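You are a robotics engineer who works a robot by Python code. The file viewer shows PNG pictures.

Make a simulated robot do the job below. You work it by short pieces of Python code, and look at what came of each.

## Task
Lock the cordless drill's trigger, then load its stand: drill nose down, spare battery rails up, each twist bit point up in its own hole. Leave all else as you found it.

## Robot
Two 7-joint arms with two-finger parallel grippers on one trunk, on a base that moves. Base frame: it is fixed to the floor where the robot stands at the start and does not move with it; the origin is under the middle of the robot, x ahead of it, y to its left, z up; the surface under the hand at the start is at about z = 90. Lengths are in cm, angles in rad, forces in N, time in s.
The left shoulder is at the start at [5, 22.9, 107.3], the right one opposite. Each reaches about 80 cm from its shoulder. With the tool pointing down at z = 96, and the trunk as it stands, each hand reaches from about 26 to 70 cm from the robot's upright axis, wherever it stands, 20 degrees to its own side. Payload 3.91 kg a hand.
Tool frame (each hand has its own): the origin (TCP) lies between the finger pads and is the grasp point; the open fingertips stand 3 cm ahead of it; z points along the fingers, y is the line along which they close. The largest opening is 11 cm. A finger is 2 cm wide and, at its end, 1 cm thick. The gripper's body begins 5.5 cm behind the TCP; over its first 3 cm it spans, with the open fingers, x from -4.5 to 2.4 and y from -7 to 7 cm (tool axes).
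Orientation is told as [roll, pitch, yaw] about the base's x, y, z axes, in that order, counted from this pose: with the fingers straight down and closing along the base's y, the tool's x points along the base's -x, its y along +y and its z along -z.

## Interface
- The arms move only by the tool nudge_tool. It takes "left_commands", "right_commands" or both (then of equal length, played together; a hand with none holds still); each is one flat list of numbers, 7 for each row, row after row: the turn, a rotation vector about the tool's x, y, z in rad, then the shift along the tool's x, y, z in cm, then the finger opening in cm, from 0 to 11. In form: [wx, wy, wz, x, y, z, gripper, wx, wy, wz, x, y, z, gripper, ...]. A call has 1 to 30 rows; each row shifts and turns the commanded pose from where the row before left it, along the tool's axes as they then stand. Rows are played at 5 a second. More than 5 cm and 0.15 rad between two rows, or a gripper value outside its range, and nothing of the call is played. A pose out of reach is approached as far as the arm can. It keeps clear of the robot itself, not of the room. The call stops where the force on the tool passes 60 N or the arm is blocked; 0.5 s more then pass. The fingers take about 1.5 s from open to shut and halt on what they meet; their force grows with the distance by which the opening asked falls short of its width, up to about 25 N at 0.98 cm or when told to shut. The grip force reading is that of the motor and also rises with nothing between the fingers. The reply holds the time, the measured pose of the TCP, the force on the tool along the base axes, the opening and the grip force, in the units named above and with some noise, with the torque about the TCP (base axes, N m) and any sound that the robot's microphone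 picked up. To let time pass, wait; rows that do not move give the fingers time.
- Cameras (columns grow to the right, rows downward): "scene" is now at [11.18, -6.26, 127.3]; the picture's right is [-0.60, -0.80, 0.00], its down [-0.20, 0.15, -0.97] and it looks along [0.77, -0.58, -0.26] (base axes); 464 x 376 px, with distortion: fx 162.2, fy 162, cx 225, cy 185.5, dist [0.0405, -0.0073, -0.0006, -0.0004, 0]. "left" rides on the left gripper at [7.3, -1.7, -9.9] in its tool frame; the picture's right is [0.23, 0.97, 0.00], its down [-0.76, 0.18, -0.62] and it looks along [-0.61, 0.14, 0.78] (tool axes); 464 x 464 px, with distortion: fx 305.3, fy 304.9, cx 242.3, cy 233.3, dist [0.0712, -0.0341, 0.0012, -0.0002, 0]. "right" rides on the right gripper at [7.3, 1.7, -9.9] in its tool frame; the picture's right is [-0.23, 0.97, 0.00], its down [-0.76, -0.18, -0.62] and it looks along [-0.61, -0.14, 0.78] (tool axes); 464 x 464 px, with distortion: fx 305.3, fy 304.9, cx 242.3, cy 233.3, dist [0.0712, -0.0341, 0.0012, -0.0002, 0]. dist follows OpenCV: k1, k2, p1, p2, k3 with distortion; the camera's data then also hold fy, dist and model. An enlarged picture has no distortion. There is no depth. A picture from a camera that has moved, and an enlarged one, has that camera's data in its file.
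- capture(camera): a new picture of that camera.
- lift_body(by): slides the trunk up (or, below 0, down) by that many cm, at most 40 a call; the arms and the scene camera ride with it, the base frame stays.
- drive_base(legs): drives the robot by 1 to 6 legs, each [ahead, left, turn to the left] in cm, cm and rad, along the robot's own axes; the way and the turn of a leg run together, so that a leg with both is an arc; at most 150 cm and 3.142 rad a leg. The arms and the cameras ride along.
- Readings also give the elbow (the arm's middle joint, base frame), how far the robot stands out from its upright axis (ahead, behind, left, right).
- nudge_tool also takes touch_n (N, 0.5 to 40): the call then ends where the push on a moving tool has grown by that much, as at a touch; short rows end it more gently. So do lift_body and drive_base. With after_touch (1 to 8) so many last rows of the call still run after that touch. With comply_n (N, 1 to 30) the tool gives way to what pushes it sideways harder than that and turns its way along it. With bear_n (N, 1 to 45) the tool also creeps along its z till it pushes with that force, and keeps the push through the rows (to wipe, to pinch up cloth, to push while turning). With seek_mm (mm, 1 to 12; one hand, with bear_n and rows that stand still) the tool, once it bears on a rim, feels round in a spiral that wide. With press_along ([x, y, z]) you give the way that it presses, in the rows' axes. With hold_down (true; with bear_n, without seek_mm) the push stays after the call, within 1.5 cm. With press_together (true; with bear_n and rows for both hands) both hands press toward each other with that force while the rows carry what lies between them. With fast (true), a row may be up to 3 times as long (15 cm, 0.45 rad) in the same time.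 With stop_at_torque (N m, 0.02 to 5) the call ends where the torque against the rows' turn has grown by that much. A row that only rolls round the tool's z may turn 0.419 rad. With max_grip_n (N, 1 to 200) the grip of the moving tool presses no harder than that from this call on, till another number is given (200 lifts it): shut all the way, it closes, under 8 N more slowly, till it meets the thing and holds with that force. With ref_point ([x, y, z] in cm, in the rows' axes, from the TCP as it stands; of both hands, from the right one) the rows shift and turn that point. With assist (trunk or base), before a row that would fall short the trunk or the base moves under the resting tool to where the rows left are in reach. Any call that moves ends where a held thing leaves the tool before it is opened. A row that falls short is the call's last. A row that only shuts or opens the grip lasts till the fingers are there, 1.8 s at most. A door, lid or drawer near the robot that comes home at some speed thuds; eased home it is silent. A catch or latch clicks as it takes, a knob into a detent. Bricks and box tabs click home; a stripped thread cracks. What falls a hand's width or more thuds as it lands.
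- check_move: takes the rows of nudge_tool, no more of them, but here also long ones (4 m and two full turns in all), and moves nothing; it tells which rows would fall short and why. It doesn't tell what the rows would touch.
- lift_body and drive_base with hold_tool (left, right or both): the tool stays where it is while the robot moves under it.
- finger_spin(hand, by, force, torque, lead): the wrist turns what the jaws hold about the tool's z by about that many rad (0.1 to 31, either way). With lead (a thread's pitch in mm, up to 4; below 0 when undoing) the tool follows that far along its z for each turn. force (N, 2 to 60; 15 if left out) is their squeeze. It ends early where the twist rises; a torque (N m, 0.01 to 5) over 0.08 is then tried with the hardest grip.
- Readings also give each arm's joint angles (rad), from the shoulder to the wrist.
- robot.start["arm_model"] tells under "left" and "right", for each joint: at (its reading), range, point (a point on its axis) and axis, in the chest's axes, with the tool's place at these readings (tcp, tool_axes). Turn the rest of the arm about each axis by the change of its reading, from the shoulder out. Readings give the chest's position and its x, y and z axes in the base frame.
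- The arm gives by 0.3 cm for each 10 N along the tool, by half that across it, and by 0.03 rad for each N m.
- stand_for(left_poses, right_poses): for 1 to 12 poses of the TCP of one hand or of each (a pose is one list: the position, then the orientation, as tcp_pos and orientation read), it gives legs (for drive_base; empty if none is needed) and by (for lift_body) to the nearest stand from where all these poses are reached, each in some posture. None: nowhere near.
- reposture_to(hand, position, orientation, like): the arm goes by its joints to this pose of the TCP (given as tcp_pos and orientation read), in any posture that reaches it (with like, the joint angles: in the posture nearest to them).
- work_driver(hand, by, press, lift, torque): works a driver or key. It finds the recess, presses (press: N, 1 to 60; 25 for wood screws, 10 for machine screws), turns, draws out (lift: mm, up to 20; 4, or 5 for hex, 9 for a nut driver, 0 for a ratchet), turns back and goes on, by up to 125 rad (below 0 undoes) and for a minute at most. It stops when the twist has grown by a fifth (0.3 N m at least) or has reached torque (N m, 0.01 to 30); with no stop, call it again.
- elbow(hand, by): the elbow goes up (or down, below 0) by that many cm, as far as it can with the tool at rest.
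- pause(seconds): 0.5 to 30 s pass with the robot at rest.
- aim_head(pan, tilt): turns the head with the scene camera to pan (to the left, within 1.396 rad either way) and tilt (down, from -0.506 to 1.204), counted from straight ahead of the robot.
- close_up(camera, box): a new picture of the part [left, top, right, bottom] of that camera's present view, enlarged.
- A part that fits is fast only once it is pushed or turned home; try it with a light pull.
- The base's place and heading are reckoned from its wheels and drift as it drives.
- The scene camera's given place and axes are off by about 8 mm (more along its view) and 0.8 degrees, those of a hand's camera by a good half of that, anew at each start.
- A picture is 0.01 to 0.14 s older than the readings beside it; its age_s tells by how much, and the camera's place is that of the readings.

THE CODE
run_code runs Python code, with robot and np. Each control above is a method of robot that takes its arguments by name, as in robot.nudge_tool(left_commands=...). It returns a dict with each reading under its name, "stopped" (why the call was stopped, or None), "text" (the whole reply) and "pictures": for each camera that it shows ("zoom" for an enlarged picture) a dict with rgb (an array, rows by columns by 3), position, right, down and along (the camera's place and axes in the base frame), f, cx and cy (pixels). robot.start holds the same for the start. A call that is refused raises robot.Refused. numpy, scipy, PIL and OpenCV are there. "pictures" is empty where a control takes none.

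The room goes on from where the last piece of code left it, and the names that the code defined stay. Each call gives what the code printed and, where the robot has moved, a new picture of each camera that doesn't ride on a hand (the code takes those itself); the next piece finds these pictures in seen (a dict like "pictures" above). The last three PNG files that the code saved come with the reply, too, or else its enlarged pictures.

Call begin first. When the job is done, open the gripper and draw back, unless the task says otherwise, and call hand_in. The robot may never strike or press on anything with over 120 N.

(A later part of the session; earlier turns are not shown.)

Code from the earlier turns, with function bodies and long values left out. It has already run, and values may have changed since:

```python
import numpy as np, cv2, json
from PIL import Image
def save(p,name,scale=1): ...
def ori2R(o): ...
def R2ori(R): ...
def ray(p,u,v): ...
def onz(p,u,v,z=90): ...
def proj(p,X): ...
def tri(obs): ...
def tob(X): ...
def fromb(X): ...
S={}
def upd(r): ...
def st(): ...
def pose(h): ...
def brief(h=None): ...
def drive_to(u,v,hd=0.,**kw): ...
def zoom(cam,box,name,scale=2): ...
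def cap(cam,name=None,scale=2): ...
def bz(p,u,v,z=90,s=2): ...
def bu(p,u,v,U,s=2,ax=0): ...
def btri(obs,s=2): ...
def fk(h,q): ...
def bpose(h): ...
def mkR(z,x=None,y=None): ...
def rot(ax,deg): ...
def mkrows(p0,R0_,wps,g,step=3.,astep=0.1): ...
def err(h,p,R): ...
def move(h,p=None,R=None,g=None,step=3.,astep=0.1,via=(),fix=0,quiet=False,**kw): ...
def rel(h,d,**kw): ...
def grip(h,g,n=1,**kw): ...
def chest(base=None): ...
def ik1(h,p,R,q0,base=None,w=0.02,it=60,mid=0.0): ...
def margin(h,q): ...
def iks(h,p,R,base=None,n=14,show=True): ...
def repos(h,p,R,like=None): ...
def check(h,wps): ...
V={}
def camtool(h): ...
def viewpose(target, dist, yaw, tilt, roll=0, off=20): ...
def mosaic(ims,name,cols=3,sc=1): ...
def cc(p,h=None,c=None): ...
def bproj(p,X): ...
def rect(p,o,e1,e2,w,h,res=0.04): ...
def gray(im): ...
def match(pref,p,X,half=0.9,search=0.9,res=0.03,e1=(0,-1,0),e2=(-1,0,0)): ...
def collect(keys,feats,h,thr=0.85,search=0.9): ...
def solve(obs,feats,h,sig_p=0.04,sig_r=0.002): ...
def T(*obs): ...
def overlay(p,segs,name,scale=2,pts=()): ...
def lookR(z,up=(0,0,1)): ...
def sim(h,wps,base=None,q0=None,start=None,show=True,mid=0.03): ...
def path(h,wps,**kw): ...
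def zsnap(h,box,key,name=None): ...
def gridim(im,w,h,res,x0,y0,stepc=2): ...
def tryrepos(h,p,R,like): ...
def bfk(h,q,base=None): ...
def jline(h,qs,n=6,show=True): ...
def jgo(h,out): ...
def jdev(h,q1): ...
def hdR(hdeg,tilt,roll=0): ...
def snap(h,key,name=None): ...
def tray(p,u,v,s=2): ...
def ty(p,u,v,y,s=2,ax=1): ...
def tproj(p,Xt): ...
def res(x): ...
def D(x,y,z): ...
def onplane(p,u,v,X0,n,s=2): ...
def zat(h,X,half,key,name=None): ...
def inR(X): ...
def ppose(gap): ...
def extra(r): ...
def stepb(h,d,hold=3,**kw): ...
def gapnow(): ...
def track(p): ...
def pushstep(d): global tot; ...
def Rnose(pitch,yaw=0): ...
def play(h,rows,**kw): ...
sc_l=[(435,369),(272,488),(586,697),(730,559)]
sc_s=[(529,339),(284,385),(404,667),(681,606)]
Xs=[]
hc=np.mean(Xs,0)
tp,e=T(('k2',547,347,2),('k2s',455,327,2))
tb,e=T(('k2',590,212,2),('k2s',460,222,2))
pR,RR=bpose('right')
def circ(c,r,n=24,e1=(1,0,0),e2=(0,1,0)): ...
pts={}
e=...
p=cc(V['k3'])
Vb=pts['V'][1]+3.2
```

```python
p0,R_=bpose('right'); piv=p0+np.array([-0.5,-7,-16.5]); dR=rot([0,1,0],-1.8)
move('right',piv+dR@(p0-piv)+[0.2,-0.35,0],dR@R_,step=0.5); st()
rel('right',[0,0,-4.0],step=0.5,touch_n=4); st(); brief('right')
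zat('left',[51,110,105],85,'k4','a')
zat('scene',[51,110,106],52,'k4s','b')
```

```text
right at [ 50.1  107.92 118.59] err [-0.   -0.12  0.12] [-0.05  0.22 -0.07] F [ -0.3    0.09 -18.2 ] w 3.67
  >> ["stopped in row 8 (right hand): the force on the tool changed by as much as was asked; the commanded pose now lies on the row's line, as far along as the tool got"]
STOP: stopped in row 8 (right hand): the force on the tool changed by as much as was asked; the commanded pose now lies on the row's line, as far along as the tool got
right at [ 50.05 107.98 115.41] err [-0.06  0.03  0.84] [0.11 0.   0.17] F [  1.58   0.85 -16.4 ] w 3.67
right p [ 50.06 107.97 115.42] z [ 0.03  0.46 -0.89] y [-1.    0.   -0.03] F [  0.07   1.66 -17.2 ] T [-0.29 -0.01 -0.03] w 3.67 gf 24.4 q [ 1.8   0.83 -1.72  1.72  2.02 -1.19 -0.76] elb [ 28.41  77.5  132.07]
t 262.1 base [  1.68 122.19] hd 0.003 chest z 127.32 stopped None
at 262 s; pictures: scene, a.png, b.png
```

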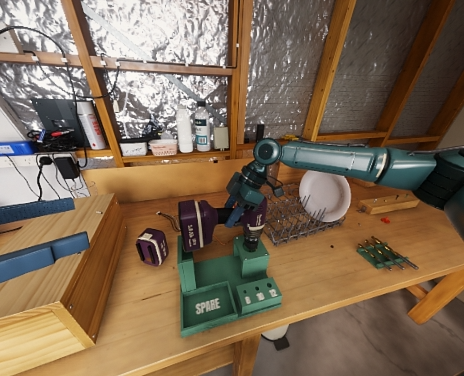

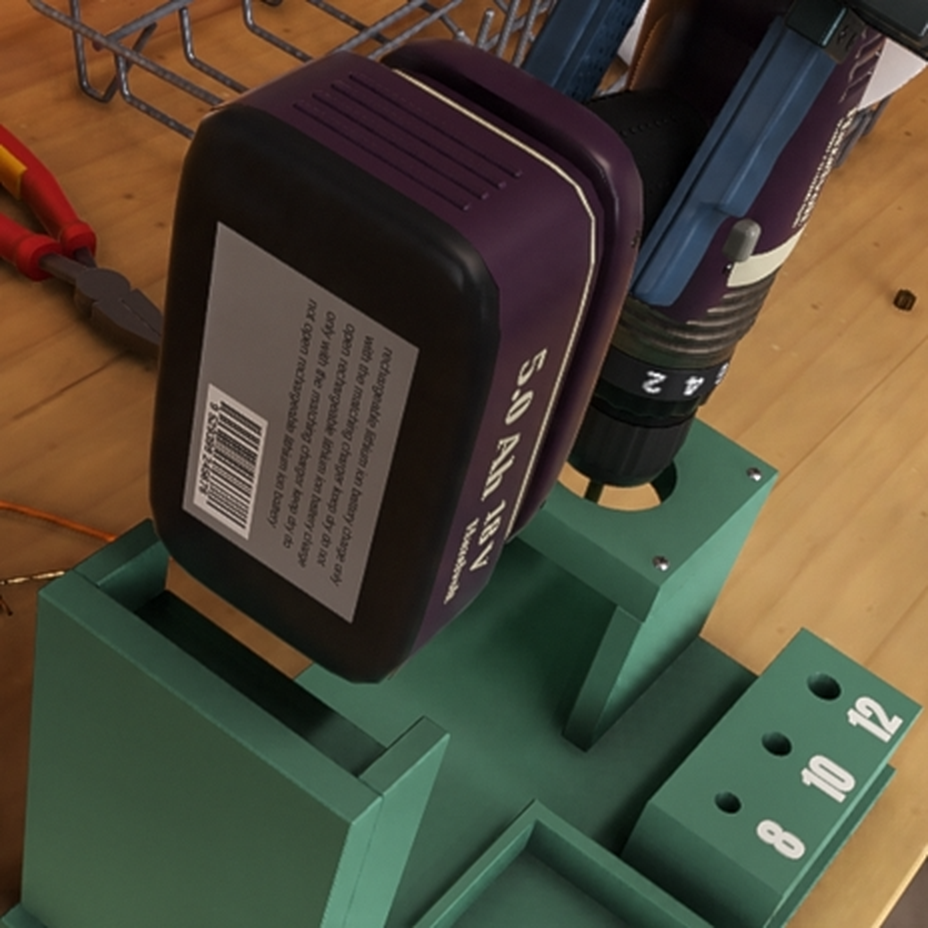

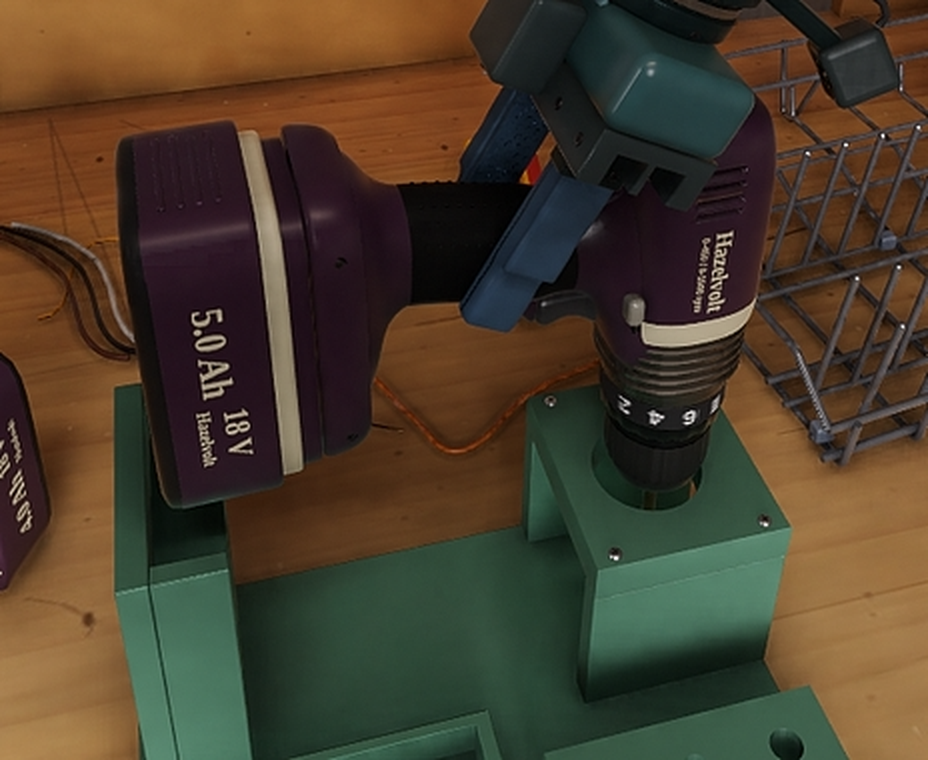

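```python
def Fb(h): return tob(S[h+'_ft_force'])
stepb('right',[-0.15,0.3,0],hold=4); print(Fb('right'))
for k in range(10):
    r=stepb('right',[0,0,-0.4],hold=4)
    print(bpose('right')[0],Fb('right'),tob(S['right_torque']))
    F=Fb('right')
    if F[2]>-14.5 or np.linalg.norm(F[:2])>3: break
zat('left',[51,110,105],85,'k4','a')
zat('scene',[51,110,106],52,'k4s','b')
```

```text
[  0.93   0.45 -17.9 ]
[ 50.03 108.33 114.96] [  0.27  -0.31 -18.9 ] [-0.32 -0.01  0.01]
[ 49.83 108.2  114.57] [  0.17   0.25 -18.7 ] [-0.31 -0.01 -0.02]
[ 49.97 108.21 114.2 ] [ -0.98  -0.17 -18.1 ] [-0.27  0.03 -0.02]
[ 49.95 108.32 113.8 ] [ -0.36   0.01 -18.  ] [-0.34  0.03  0.02]
[ 49.91 108.27 113.45] [ -0.2   -0.11 -19.  ] [-0.27  0.02  0.04]
[ 49.86 108.19 112.97] [ -0.15   0.48 -18.6 ] [-0.3   0.01  0.  ]
[ 49.87 108.3  112.62] [  0.2    1.33 -18.6 ] [-0.24  0.06 -0.02]
[ 49.92 108.33 112.16] [ -0.32   0.59 -18.1 ] [-0.3   0.05 -0.04]
[ 50.03 108.24 111.94] [ -0.17  -1.11 -14.2 ] [ 0.12 -0.01  0.03]
at 274 s; pictures: scene, a.png, b.png
```

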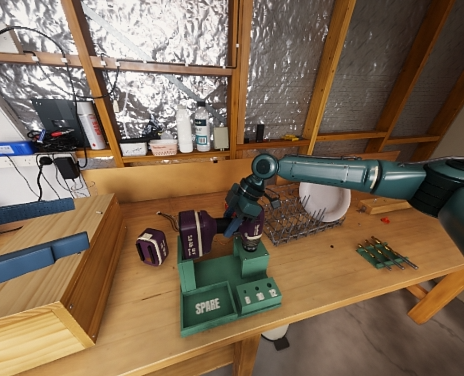

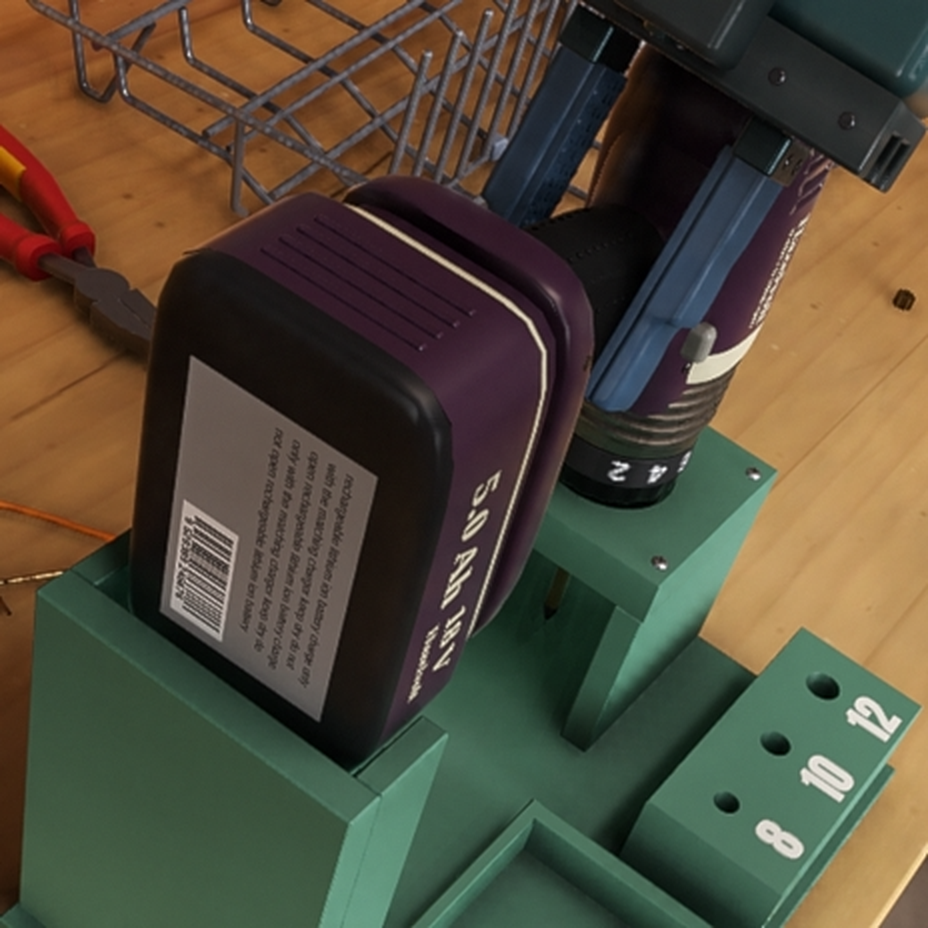

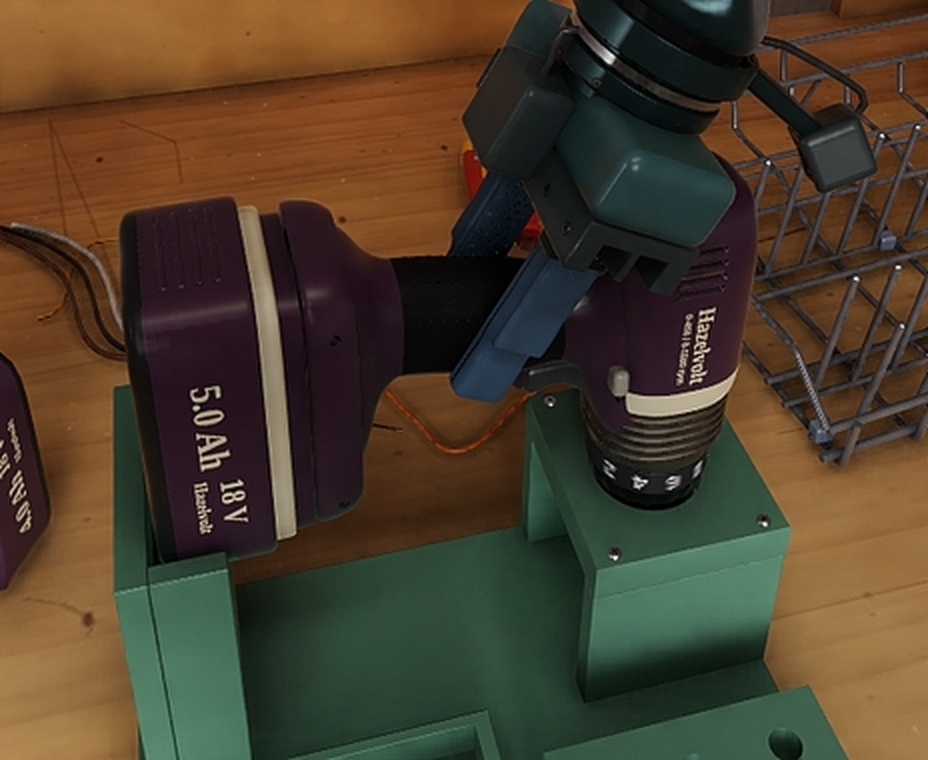

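```python
for k in range(10):
    r=stepb('right',[0,0,-0.15],hold=4)
    F=Fb('right');print(bpose('right')[0],F,tob(S['right_torque']))
    if F[2]>-2 or np.linalg.norm(F[:2])>5: break
zat('left',[51,110,105],85,'k4','a')
zat('scene',[51,110,106],52,'k4s','b')
```

```text
[ 50.02 108.25 111.93] [-1.88 -1.98 -9.1 ] [0.05 0.07 0.02]
[ 50.02 108.26 111.93] [-2.   -2.14 -8.  ] [ 0.05  0.06 -0.04]
[ 49.98 108.26 111.95] [-1.98 -3.5  -4.1 ] [-0.02 -0.07 -0.07]
[ 49.95 108.25 111.95] [1.92 1.34 3.  ] [-0.01 -0.12 -0.04]
at 278 s; pictures: scene, a.png, b.png
```

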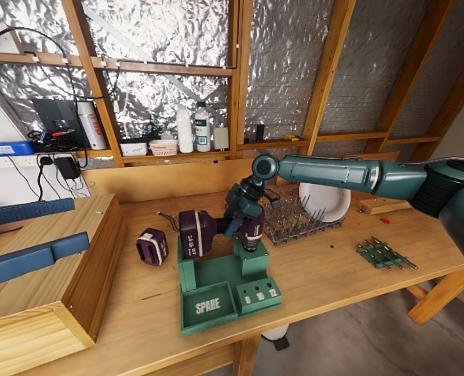

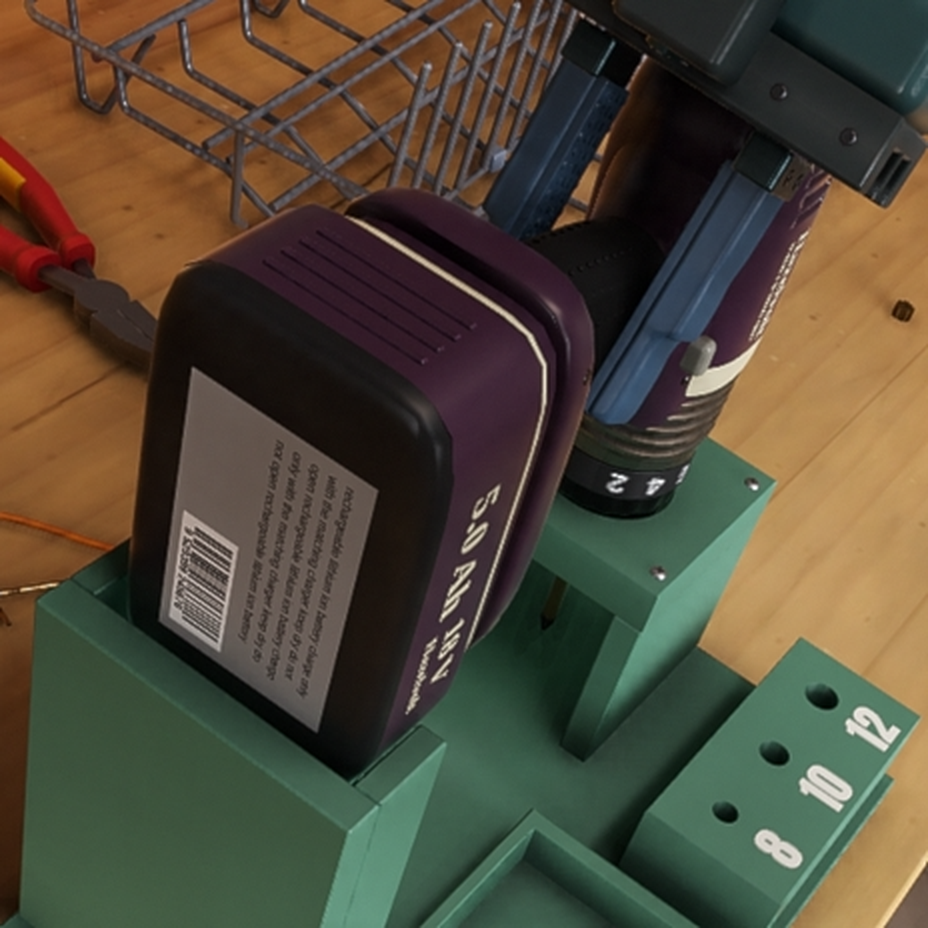

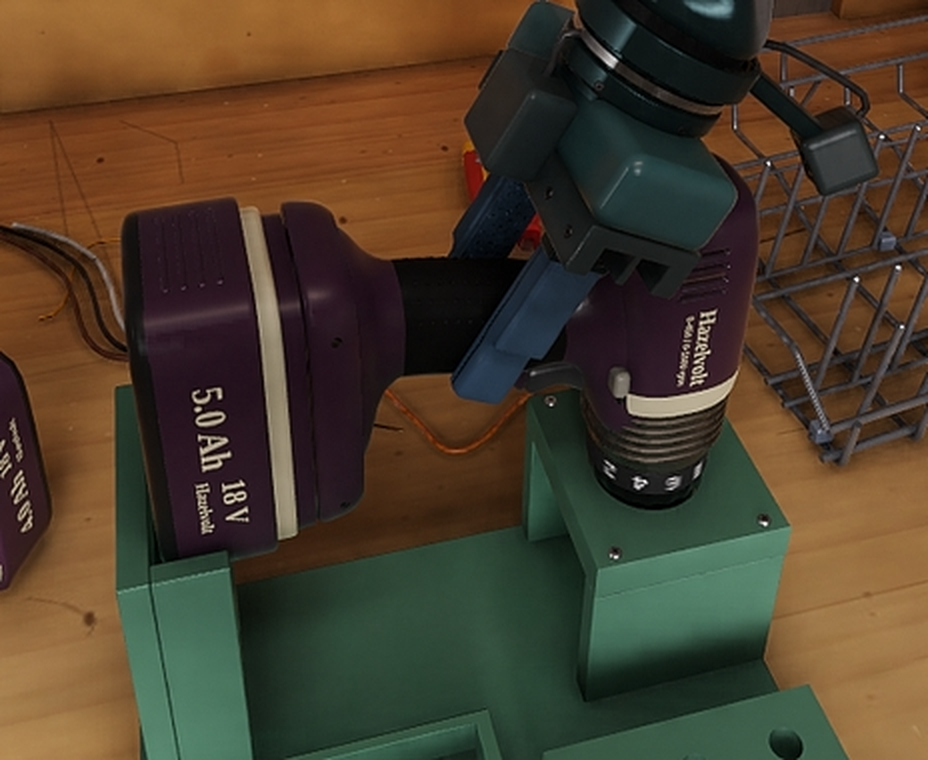

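```python
stepb('right',[0,0,0.05],hold=2)
for g_ in(3.3,3.9,4.6,6.5): grip('right',g_,n=2)
st(); zat('scene',[51,110,106],52,'k5s','c')
rel('right',[0,0.8,2],step=0.7,touch_n=5); rel('right',[0,0,9],step=1.5,touch_n=5); st()
zat('left',[51,110,105],85,'k6','a')
zat('scene',[51,110,106],52,'k6s','b')
```

```text
right w 3.68 gf 10.1 F [ -0.71   1.6  -12.  ]
right w 3.92 gf 0.0 F [0.6  0.68 0.  ]
right w 4.64 gf 0.2 F [-0.08  0.06 -0.4 ]
right w 6.55 gf 0.2 F [ 0.11 -0.2   0.1 ]
right at [ 49.92 109.14 113.26] err [ 0.08  0.22 -0.73] [0. 0. 0.] F [-0.29  0.45  0.4 ] w 6.55
right at [ 50.12 109.08 122.24] err [ 0.2  -0.07 -0.02] [0. 0. 0.] F [ 0.64  0.04 -0.4 ] w 6.55
at 291 s; pictures: scene, c.png, a.png, b.png
```

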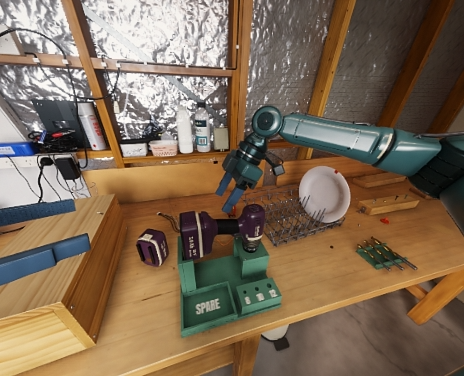

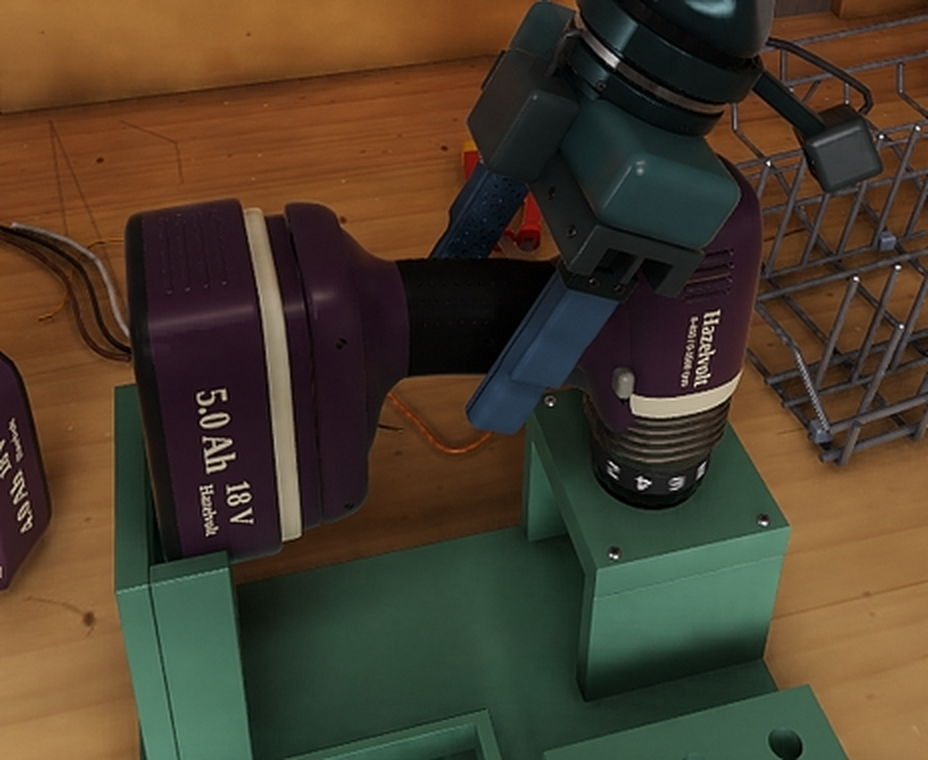

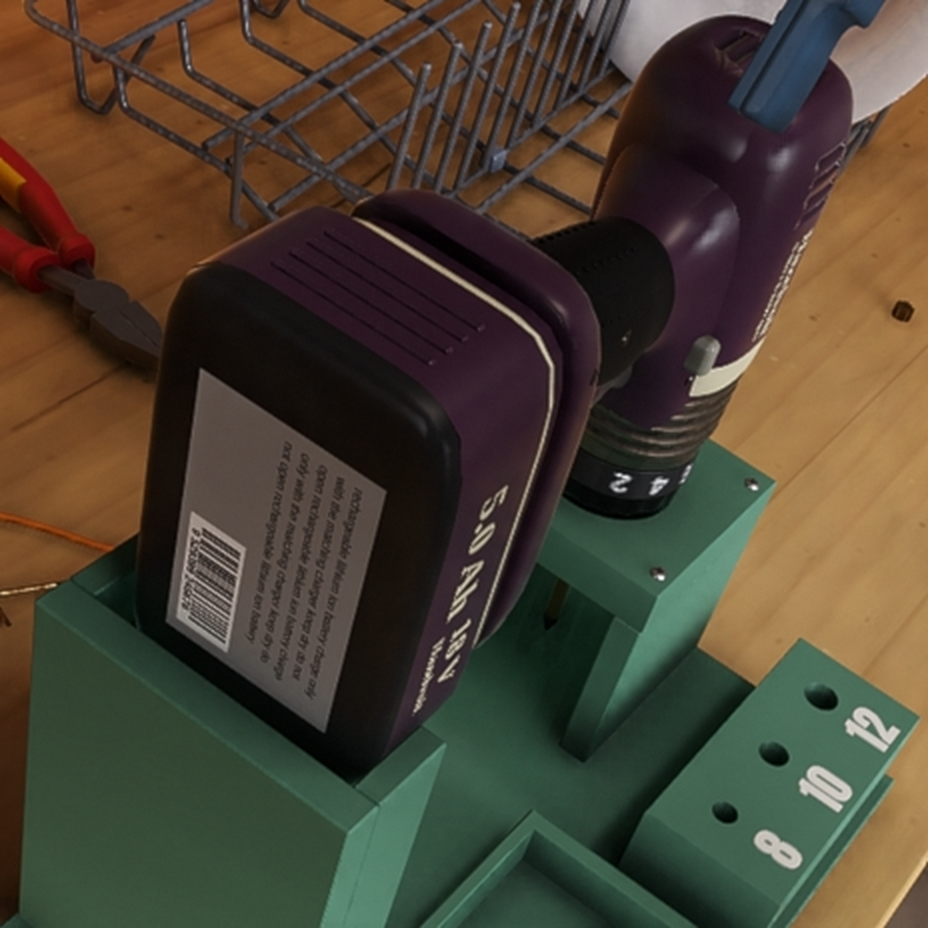

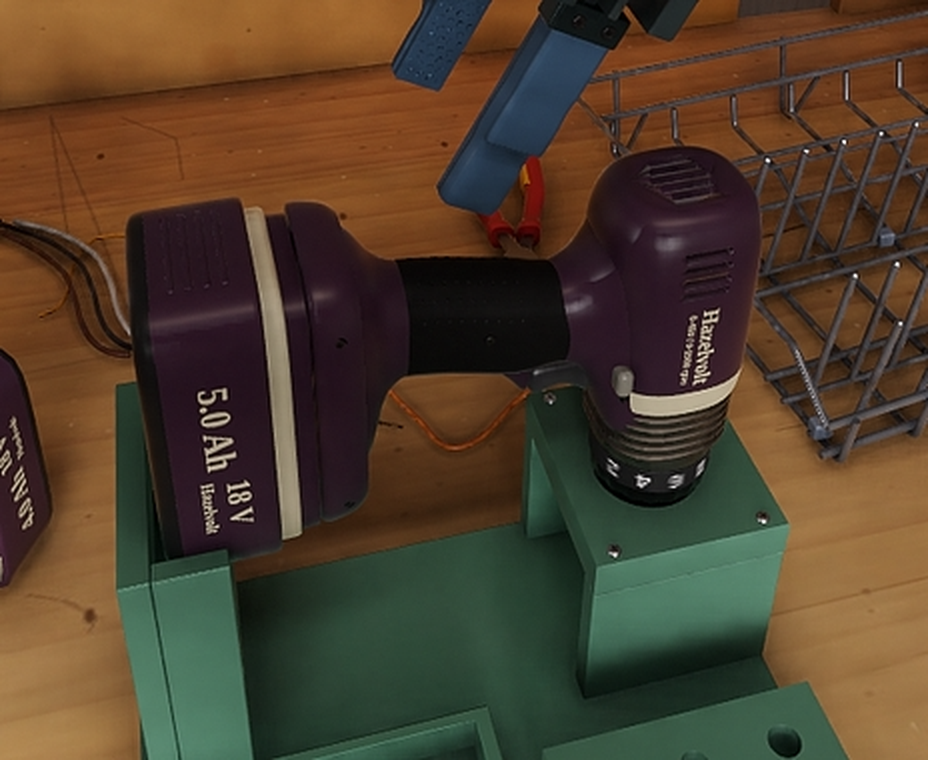

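```python
rel('right',[0,0,4])
move('right',[42,88,128],hdR(60,55),astep=0.1); brief('right')
wps=[([46,140,120],hdR(-30,25)),([52,139,112],hdR(-25,25))]
sim('left',wps);check('left',wps)
```

```text
right at [ 50.1  109.12 126.19] err [-0.05  0.03  0.  ] [0. 0. 0.] F [ 0.71  0.48 -1.3 ] w 6.55
  >> ['right hand out of reach, approached as far as the arm can: row 24 (row 24: joint 6, 7 at its end (1 is at the shoulder); short by 0.6 cm and 0.087 rad)']
right at [ 42.98  91.04 127.85] err [ 0.98  3.04 -0.15] [  3.47  11.57 -18.74] F [ 0.38 -0.51  0.1 ] w 6.55
right p [ 42.98  91.04 127.85] z [ 0.27  0.45 -0.85] y [ 0.64 -0.74 -0.19] F [ 0.38 -0.51  0.1 ] T [-0.01  0.02 -0.01] w 6.55 gf 0.1 q [ 1.    0.97 -0.15  1.89  1.71 -2.   -3.01] elb [ 22.85  73.44 119.52]
t 297.5 base [  1.68 122.19] hd 0.003 chest z 127.46 stopped None
   [ 46. 140. 120.] q [ 2.05  1.31 -2.06  2.44 -2.48  0.64  1.13] e 0.0 m 0.07 elb [ 15.79 174.31 131.07] wr [ 31.09 148.61 128.04]
   [ 52. 139. 112.] q [ 1.46  1.13 -1.72  2.22 -2.85  0.7   1.3 ] e 0.0 m 0.01 elb [ 21.71 171.95 125.45] wr [ 36.4  146.28 120.04]
every row is in reach
at 298 s; pictures: scene
```

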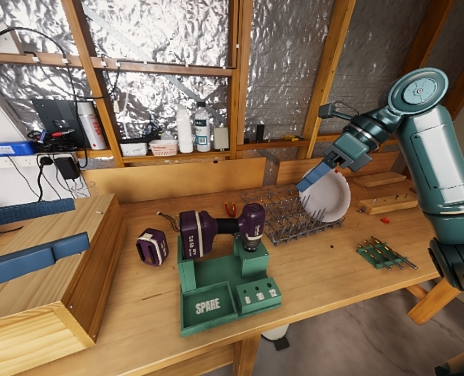

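```python
move('right',[42,88,128],hdR(10,55),astep=0.1)
wps=[([46,140,124],hdR(-35,45,45)),([50,139,120],hdR(-30,60,110)),([54,138,116],hdR(-30,65,180))]
sim('left',wps);check('left',wps)
for base in[(2,122,0,127),(2,100,0,127),(2,80,0,127),(0,90,0.3,125),(-5,85,0.2,120)]:
    print(base)
    for nm,p,R in(('pick',[62,135,97],hdR(-30,45,180)),('place',[40.5,116.5,96.5],hdR(90,45))):
        q,e,pts=ik1('left',p,R,[1.5,0.6,-1.4,1.7,-1.6,1.5,-1.2],base,mid=0.3);print('  ',nm,q,round(e,2),round(margin('left',q),2),pts[3],pts[5])
```

```text
right at [ 42.11  87.99 127.93] err [ 0.11 -0.01 -0.07] [-0.09 -0.31 -0.06] F [ 0.12 -0.7  -0.3 ] w 6.55
   [ 46. 140. 124.] q [ 2.18  1.17 -1.87  2.24 -1.61  0.93 -0.23] e 0.0 m 0.27 elb [ 18.51 172.71 134.89] wr [ 35.01 147.71 137.45]
   [ 50. 139. 120.] q [ 1.92  0.94 -1.68  2.01 -1.59  1.19 -1.34] e 0.0 m 0.51 elb [ 25.46 168.86 133.94] wr [ 41.78 143.74 136.46]
   [ 54. 138. 116.] q [ 1.76  0.81 -1.63  1.81 -1.63  1.23 -2.64] e 0.0 m 0.36 elb [ 29.12 166.09 131.55] wr [ 47.04 142.01 133.22]
every row is in reach
(2, 122, 0, 127)
   pick [ 1.34  0.68 -1.77  1.54 -2.29  0.55 -2.38] 0.0 0.57 [ 31.65 162.8  120.88] [ 50.36 141.71 110.43]
   place [ 1.62 -0.39 -2.19  1.28 -1.3   1.75 -3.  ] 9.26 0.0 [ 35.11 131.67 127.2 ] [ 37.05 106.5  110.87]
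(2, 100, 0, 127)
   pick [ 1.64  1.09 -2.16  1.48 -1.75  0.24 -3.  ] 10.04 0.0 [ 22.77 149.67 127.02] [ 47.95 142.45 112.26]
   place [ 1.83  0.23 -2.44  1.78 -1.51  1.64 -3.  ] 16.86 0.0 [ 36.89 128.6  133.26] [ 42.76 108.82 111.39]
(2, 80, 0, 127)
   pick [ 1.77  1.1  -2.56  1.34 -1.7  -0.07 -3.  ] 16.27 0.0 [ 22.09 130.03 128.28] [ 44.49 130.82 108.25]
   place [ 1.78  0.57 -2.56  2.08 -1.98  1.57 -3.  ] 10.11 0.0 [ 33.47 118.71 130.83] [ 35.52  99.26 108.01]
(0, 90, 0.3, 125)
   pick [ 1.86  0.71 -2.46  1.17 -1.56  0.1  -3.  ] 30.84 0.0 [ 14.9  138.86 130.43] [ 41.19 142.97 116.45]
   place [ 1.93 -0.15 -2.56  1.87 -1.67  1.29 -3.  ] 13.0 0.0 [ 27.53 116.41 134.19] [ 31.95 102.25 108.04]
(-5, 85, 0.2, 120)
   pick [ 1.83  0.62 -2.56  1.2  -1.41  0.01 -3.  ] 18.9 0.0 [ 16.92 130.22 125.04] [ 41.61 130.28 107.89]
   place [ 2.    0.09 -2.56  1.93 -1.76  1.37 -3.  ] 17.58 0.0 [ 23.37 115.78 131.25] [ 29.76 100.26 106.31]
at 300 s; pictures: scene
```

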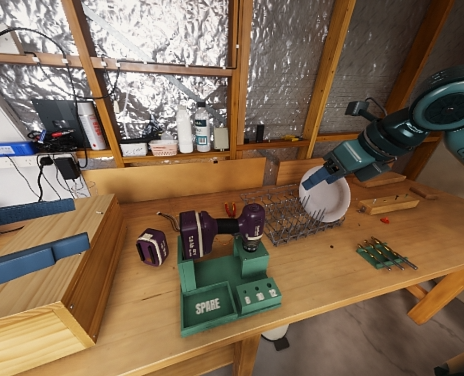

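```python
for base in[(2,122,0,127),(2,112,0,127),(2,100,0,127),(2,90,0,127),(2,80,0,127),(0,90,0.3,125),(-5,85,0.2,120)]:
    print(base)
    for nm,p,R in(('pick',[62,135,97],hdR(-30,45,180)),('place',[40.5,116.5,96.5],hdR(90,45))):
        q,e,pts=ik1('left',p,R,[1.5,0.6,-1.4,1.7,1.5,-1.5,0],base,mid=0.3);print('  ',nm,q,round(e,2),round(margin('left',q),2),pts[3],pts[5])
p1,R1=[48,140,124],hdR(-30,45,180)
q1,e,_=ik1('left',p1,R1,[1.9,1,-1.7,2.1,1.5,-1,0.5]);print(q1,e,jdev('left',q1))
hop=jline('left',[q1],4)
```

```text
(2, 122, 0, 127)
   pick [ 0.82  0.59 -0.99  1.54  0.76 -0.87  0.29] 0.0 0.97 [ 27.18 160.85 109.58] [ 50.35 141.71 110.43]
   place [ 1.34 -0.4  -1.93  0.98  1.42 -2.   -0.16] 0.65 0.0 [ 34.   131.2  120.02] [ 40.38 103.55 110.09]
(2, 112, 0, 127)
   pick [ 0.75  0.78 -0.88  1.52  1.01 -0.8   0.02] 0.0 0.99 [ 23.71 155.62 110.98] [ 50.35 141.71 110.43]
   place [ 1.45 -0.09 -1.99  1.4   1.48 -1.93 -0.04] 0.0 0.07 [ 37.37 130.28 122.34] [ 40.49 103.07 109.94]
(2, 100, 0, 127)
   pick [ 0.64  0.88 -0.64  1.35  1.33 -0.84 -0.44] 0.0 1.16 [ 20.63 146.08 111.44] [ 50.35 141.71 110.43]
   place [ 1.52  0.26 -2.08  1.74  1.39 -1.85 -0.04] 0.0 0.15 [ 37.35 129.12 124.62] [ 40.49 103.07 109.94]
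(2, 90, 0, 127)
   pick [ 0.62  0.84 -0.35  1.06  1.43 -1.02 -0.84] 0.0 0.99 [ 20.96 135.42 110.78] [ 50.36 141.71 110.43]
   place [ 1.49  0.6  -2.04  1.9   1.17 -1.88 -0.18] 0.0 0.13 [ 33.49 128.81 123.81] [ 40.49 103.07 109.94]
(2, 80, 0, 127)
   pick [ 0.94  0.74 -0.13  0.42  1.29 -1.2  -1.33] 0.0 0.38 [ 26.76 123.65 114.99] [ 50.36 141.71 110.43]
   place [ 1.25  0.95 -1.76  1.95  0.85 -1.93 -0.5 ] 0.0 0.07 [ 25.55 126.95 120.46] [ 40.49 103.07 109.94]
(0, 90, 0.3, 125)
   pick [ 1.24  0.22 -0.34  0.18  1.14 -1.05 -1.24] 0.21 0.15 [ 24.25 127.89 116.9 ] [ 50.23 141.58 110.46]
   place [ 1.51  0.19 -1.98  1.56  1.17 -1.86 -0.45] 0.0 0.15 [ 26.1  126.36 122.37] [ 40.49 103.07 109.94]
(-5, 85, 0.2, 120)
   pick [ 1.23  0.46 -0.69  0.44  1.43 -1.14 -1.06] 7.17 0.41 [ 19.55 126.16 111.91] [ 47.14 138.   110.38]
   place [ 1.59  0.4  -1.93  1.54  1.15 -1.87 -0.63] 0.0 0.14 [ 21.95 124.49 120.  ] [ 40.49 103.07 109.94]
[ 1.98  1.13 -1.67  2.2   1.42 -1.03  0.66] 4.7957850807107834e-06 (np.float64(11.963228152517122), np.float64(0.0))
  tcp [ 41.13 137.16 135.23] wr [ 29.84 152.32 133.35] elb [ 10.98 175.56 130.56]
  tcp [ 47.49 140.06 136.98] wr [ 32.08 150.99 134.95] elb [ 13.86 174.77 132.43]
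  tcp [ 51.28 141.85 131.81] wr [ 34.28 149.03 136.33] elb [ 17.2  173.59 133.36]
  tcp [ 48. 140. 124.] wr [ 36.35 146.71 137.43] elb [ 20.73 172.06 133.28]
at 300 s; pictures: none, as the robot has not moved
```

```python
r=tryrepos('left',p1,R1,q1)
if r is not None:
    st(); snap('left','ba1','a')
    move('left',[54,137,113],hdR(-25,55,180)); st(); snap('left','ba2','b')
    move('left',[63,137,118],hdR(-30,88,180)); st(); snap('left','ba3','c'); brief('left')
```

```text
left repos [ 48.04 139.94 124.03] err [ 0.04 -0.06  0.03] [ 0.06 -0.14 -0.08] q [ 1.96  1.13 -1.63  2.2   1.42 -1.05  0.66] elb [ 20.75 172.18 133.03] None
left at [ 53.99 137.19 112.98] err [-0.01  0.19 -0.02] [-0.17  0.07 -0.12] F [ 0.38 -0.51 -0.3 ] w 10.94
left at [ 63.02 136.93 117.83] err [ 0.02 -0.07 -0.17] [-0.15  0.54 -0.1 ] F [-0.07 -0.44 -0.8 ] w 10.94
left p [ 63.1  136.94 117.83] z [ 0.03 -0.02 -1.  ] y [ 0.5   0.87 -0.  ] F [0.28 0.05 0.3 ] T [-0.03  0.02  0.01] w 10.94 gf 0.1 q [ 1.79  0.29 -1.69  0.86  1.77 -1.64  0.04] elb [ 36.53 151.48 133.37]
t 309.3 base [  1.68 122.19] hd 0.003 chest z 127.24 stopped None
at 309 s; pictures: scene, a.png, b.png, c.png
```

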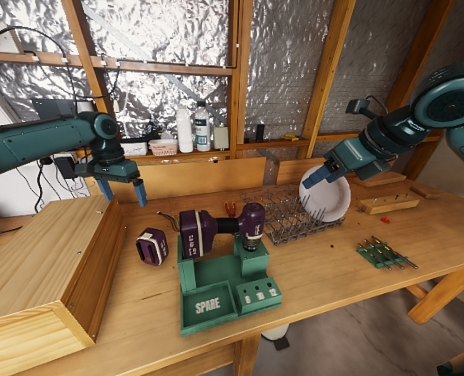

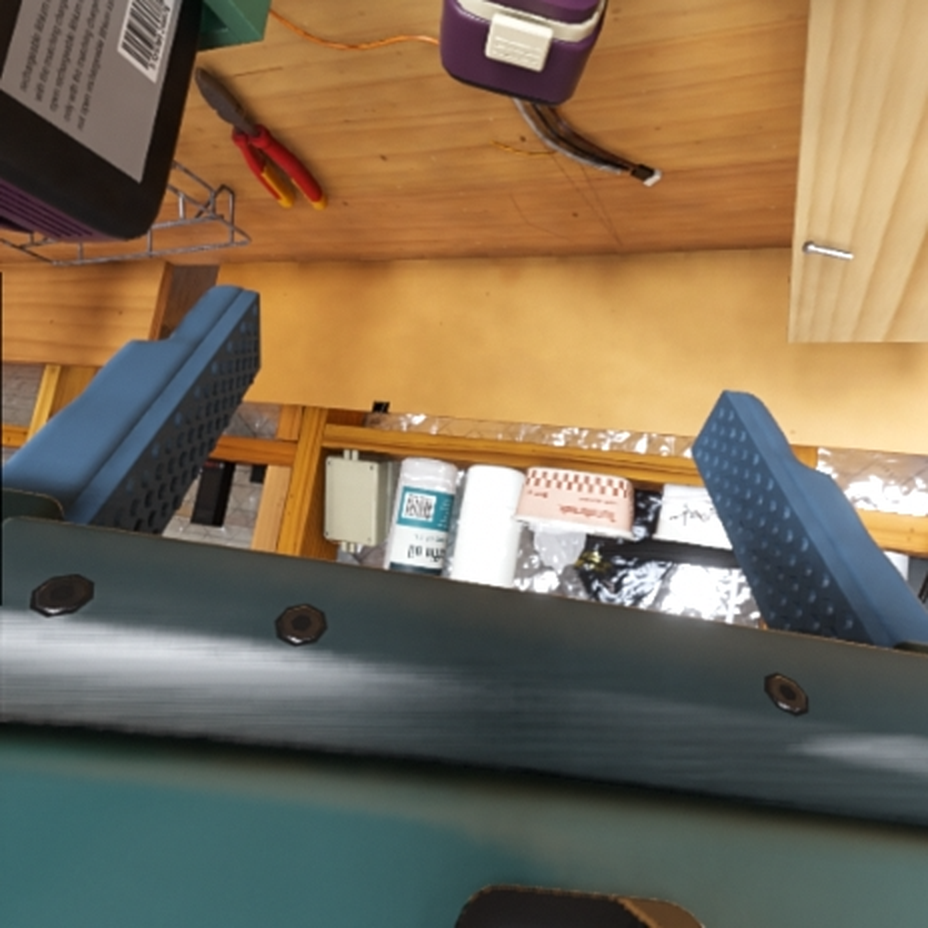

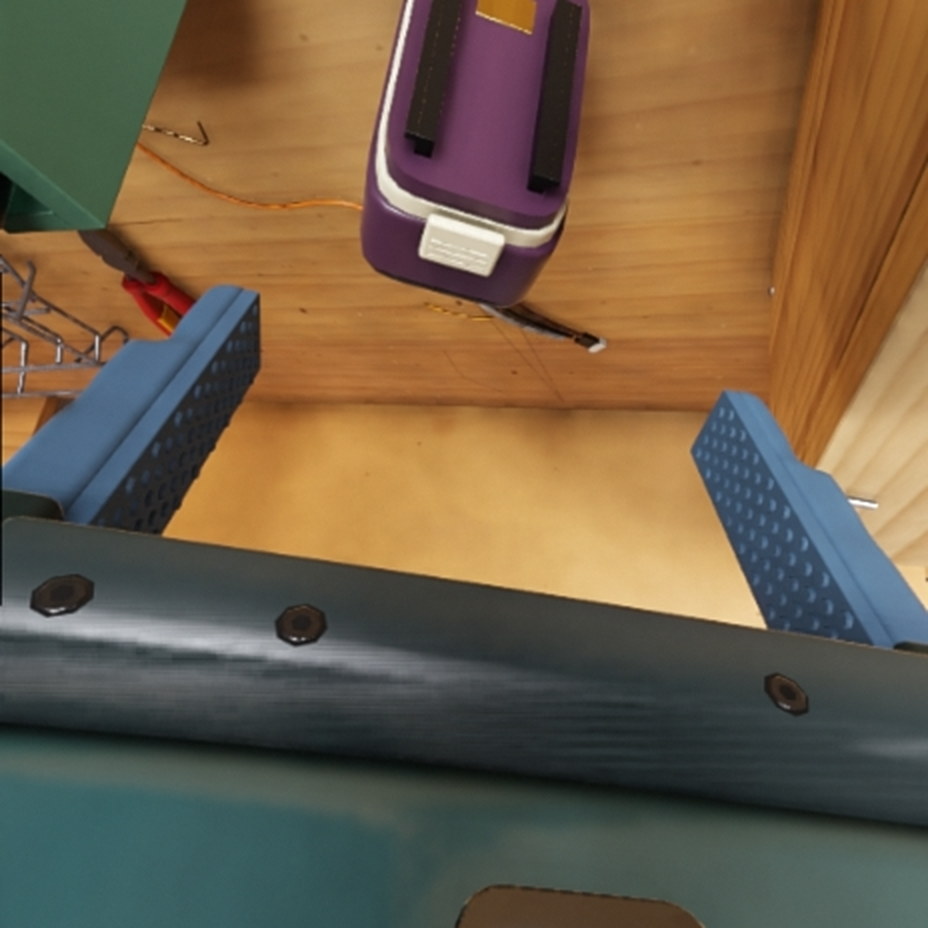

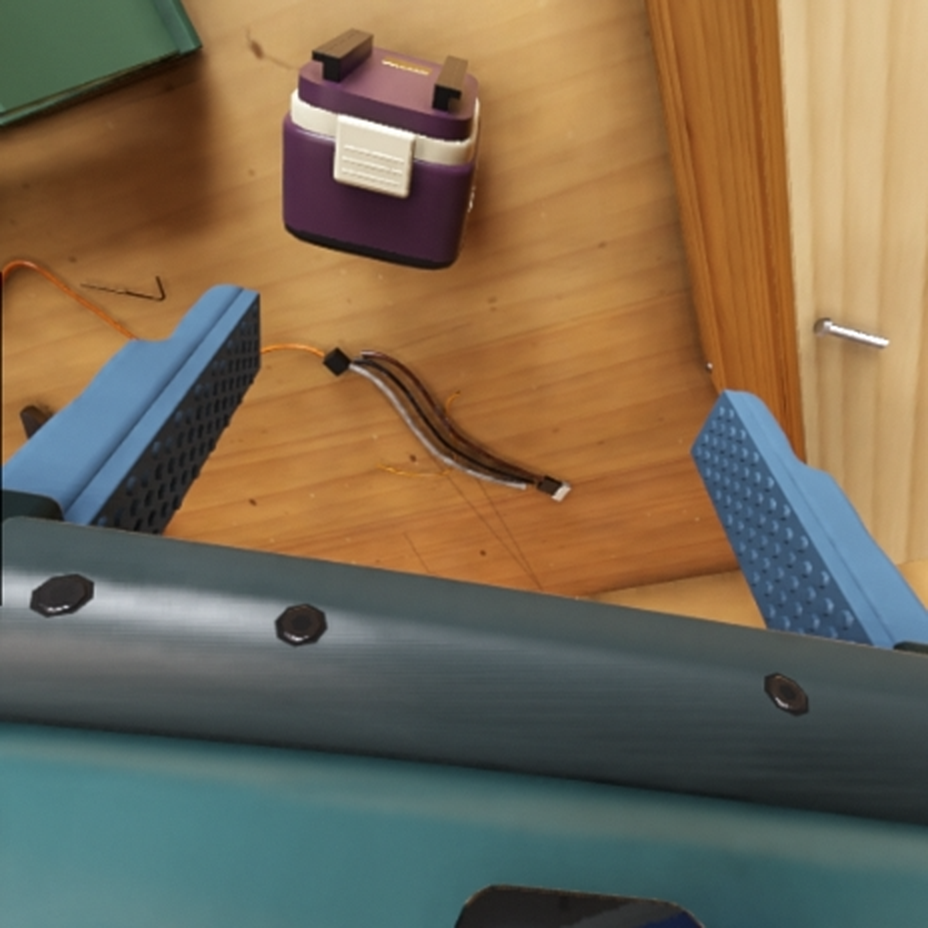

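```python
Q={}
for n,a,b in [('b1',(427,219),(338,115)),('b2',(505,238),(414,133)),('b3',(489,275),(408,197)),('b4',(419,253),(333,178)),('r1',(405,135),(313,51)),('r2',(436,141),(343,57)),('r3',(530,174),(435,82)),('r4',(560,181),(462,90)),('gold1',(476,11),(382,62)),('gold2',(532,33),(428,75))]:
    X,e=T(('ba2',*a,2),('ba3',*b,2));Q[n]=X;print(n,X,e)
w=Q['r4']-Q['r1'];print('W heading',np.degrees(np.arctan2(w[1],w[0])),np.linalg.norm(w))
bc=(Q['b1']+Q['b2']+Q['b3']+Q['b4'])/4;print(bc)
ang=np.arctan2(w[1],w[0]);Wb=np.array([np.cos(ang),np.sin(ang),0]);Nb=np.array([-Wb[1],Wb[0],0])
im=rect(cc(V['ba3']),[bc[0],bc[1],bc[2]-1.2],Wb,-Nb,12,12,0.02)[0];Image.fromarray(gridim(im,12,12,0.02,0,0,1)).save('a.png')
rc=(Q['r1']+Q['r4'])/2
zat('scene',bc-[0,0,6],22,'ba4','b')
print(Wb,Nb,(rc-bc)@Nb,(rc-bc)@Wb)
```

```text
b1 [ 58.31 132.52 103.26] [0.06 0.06]
b2 [ 59.64 134.92 103.15] [0.01 0.01]
b3 [ 61.56 133.88 103.26] [0.04 0.04]
b4 [ 60.15 131.44 103.18] [0. 0.]
r1 [ 56.47 132.12 101.52] [0.04 0.04]
r2 [ 56.94 133.02 101.4 ] [0.05 0.05]
r3 [ 58.6  135.91 101.49] [0.09 0.09]
r4 [ 59.15 136.8  101.37] [0.05 0.05]
gold1 [ 58.03 133.05  94.35] [0.01 0.01]
gold2 [ 59.11 134.95  94.43] [0.04 0.04]
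W heading 60.263761871760565 5.393114726466352
[ 59.92 133.19 103.21]
[0.5  0.87 0.  ] [-0.87  0.5   0.  ] 2.4590063867106404 0.06040977899041321
at 309 s; pictures: a.png, b.png
```

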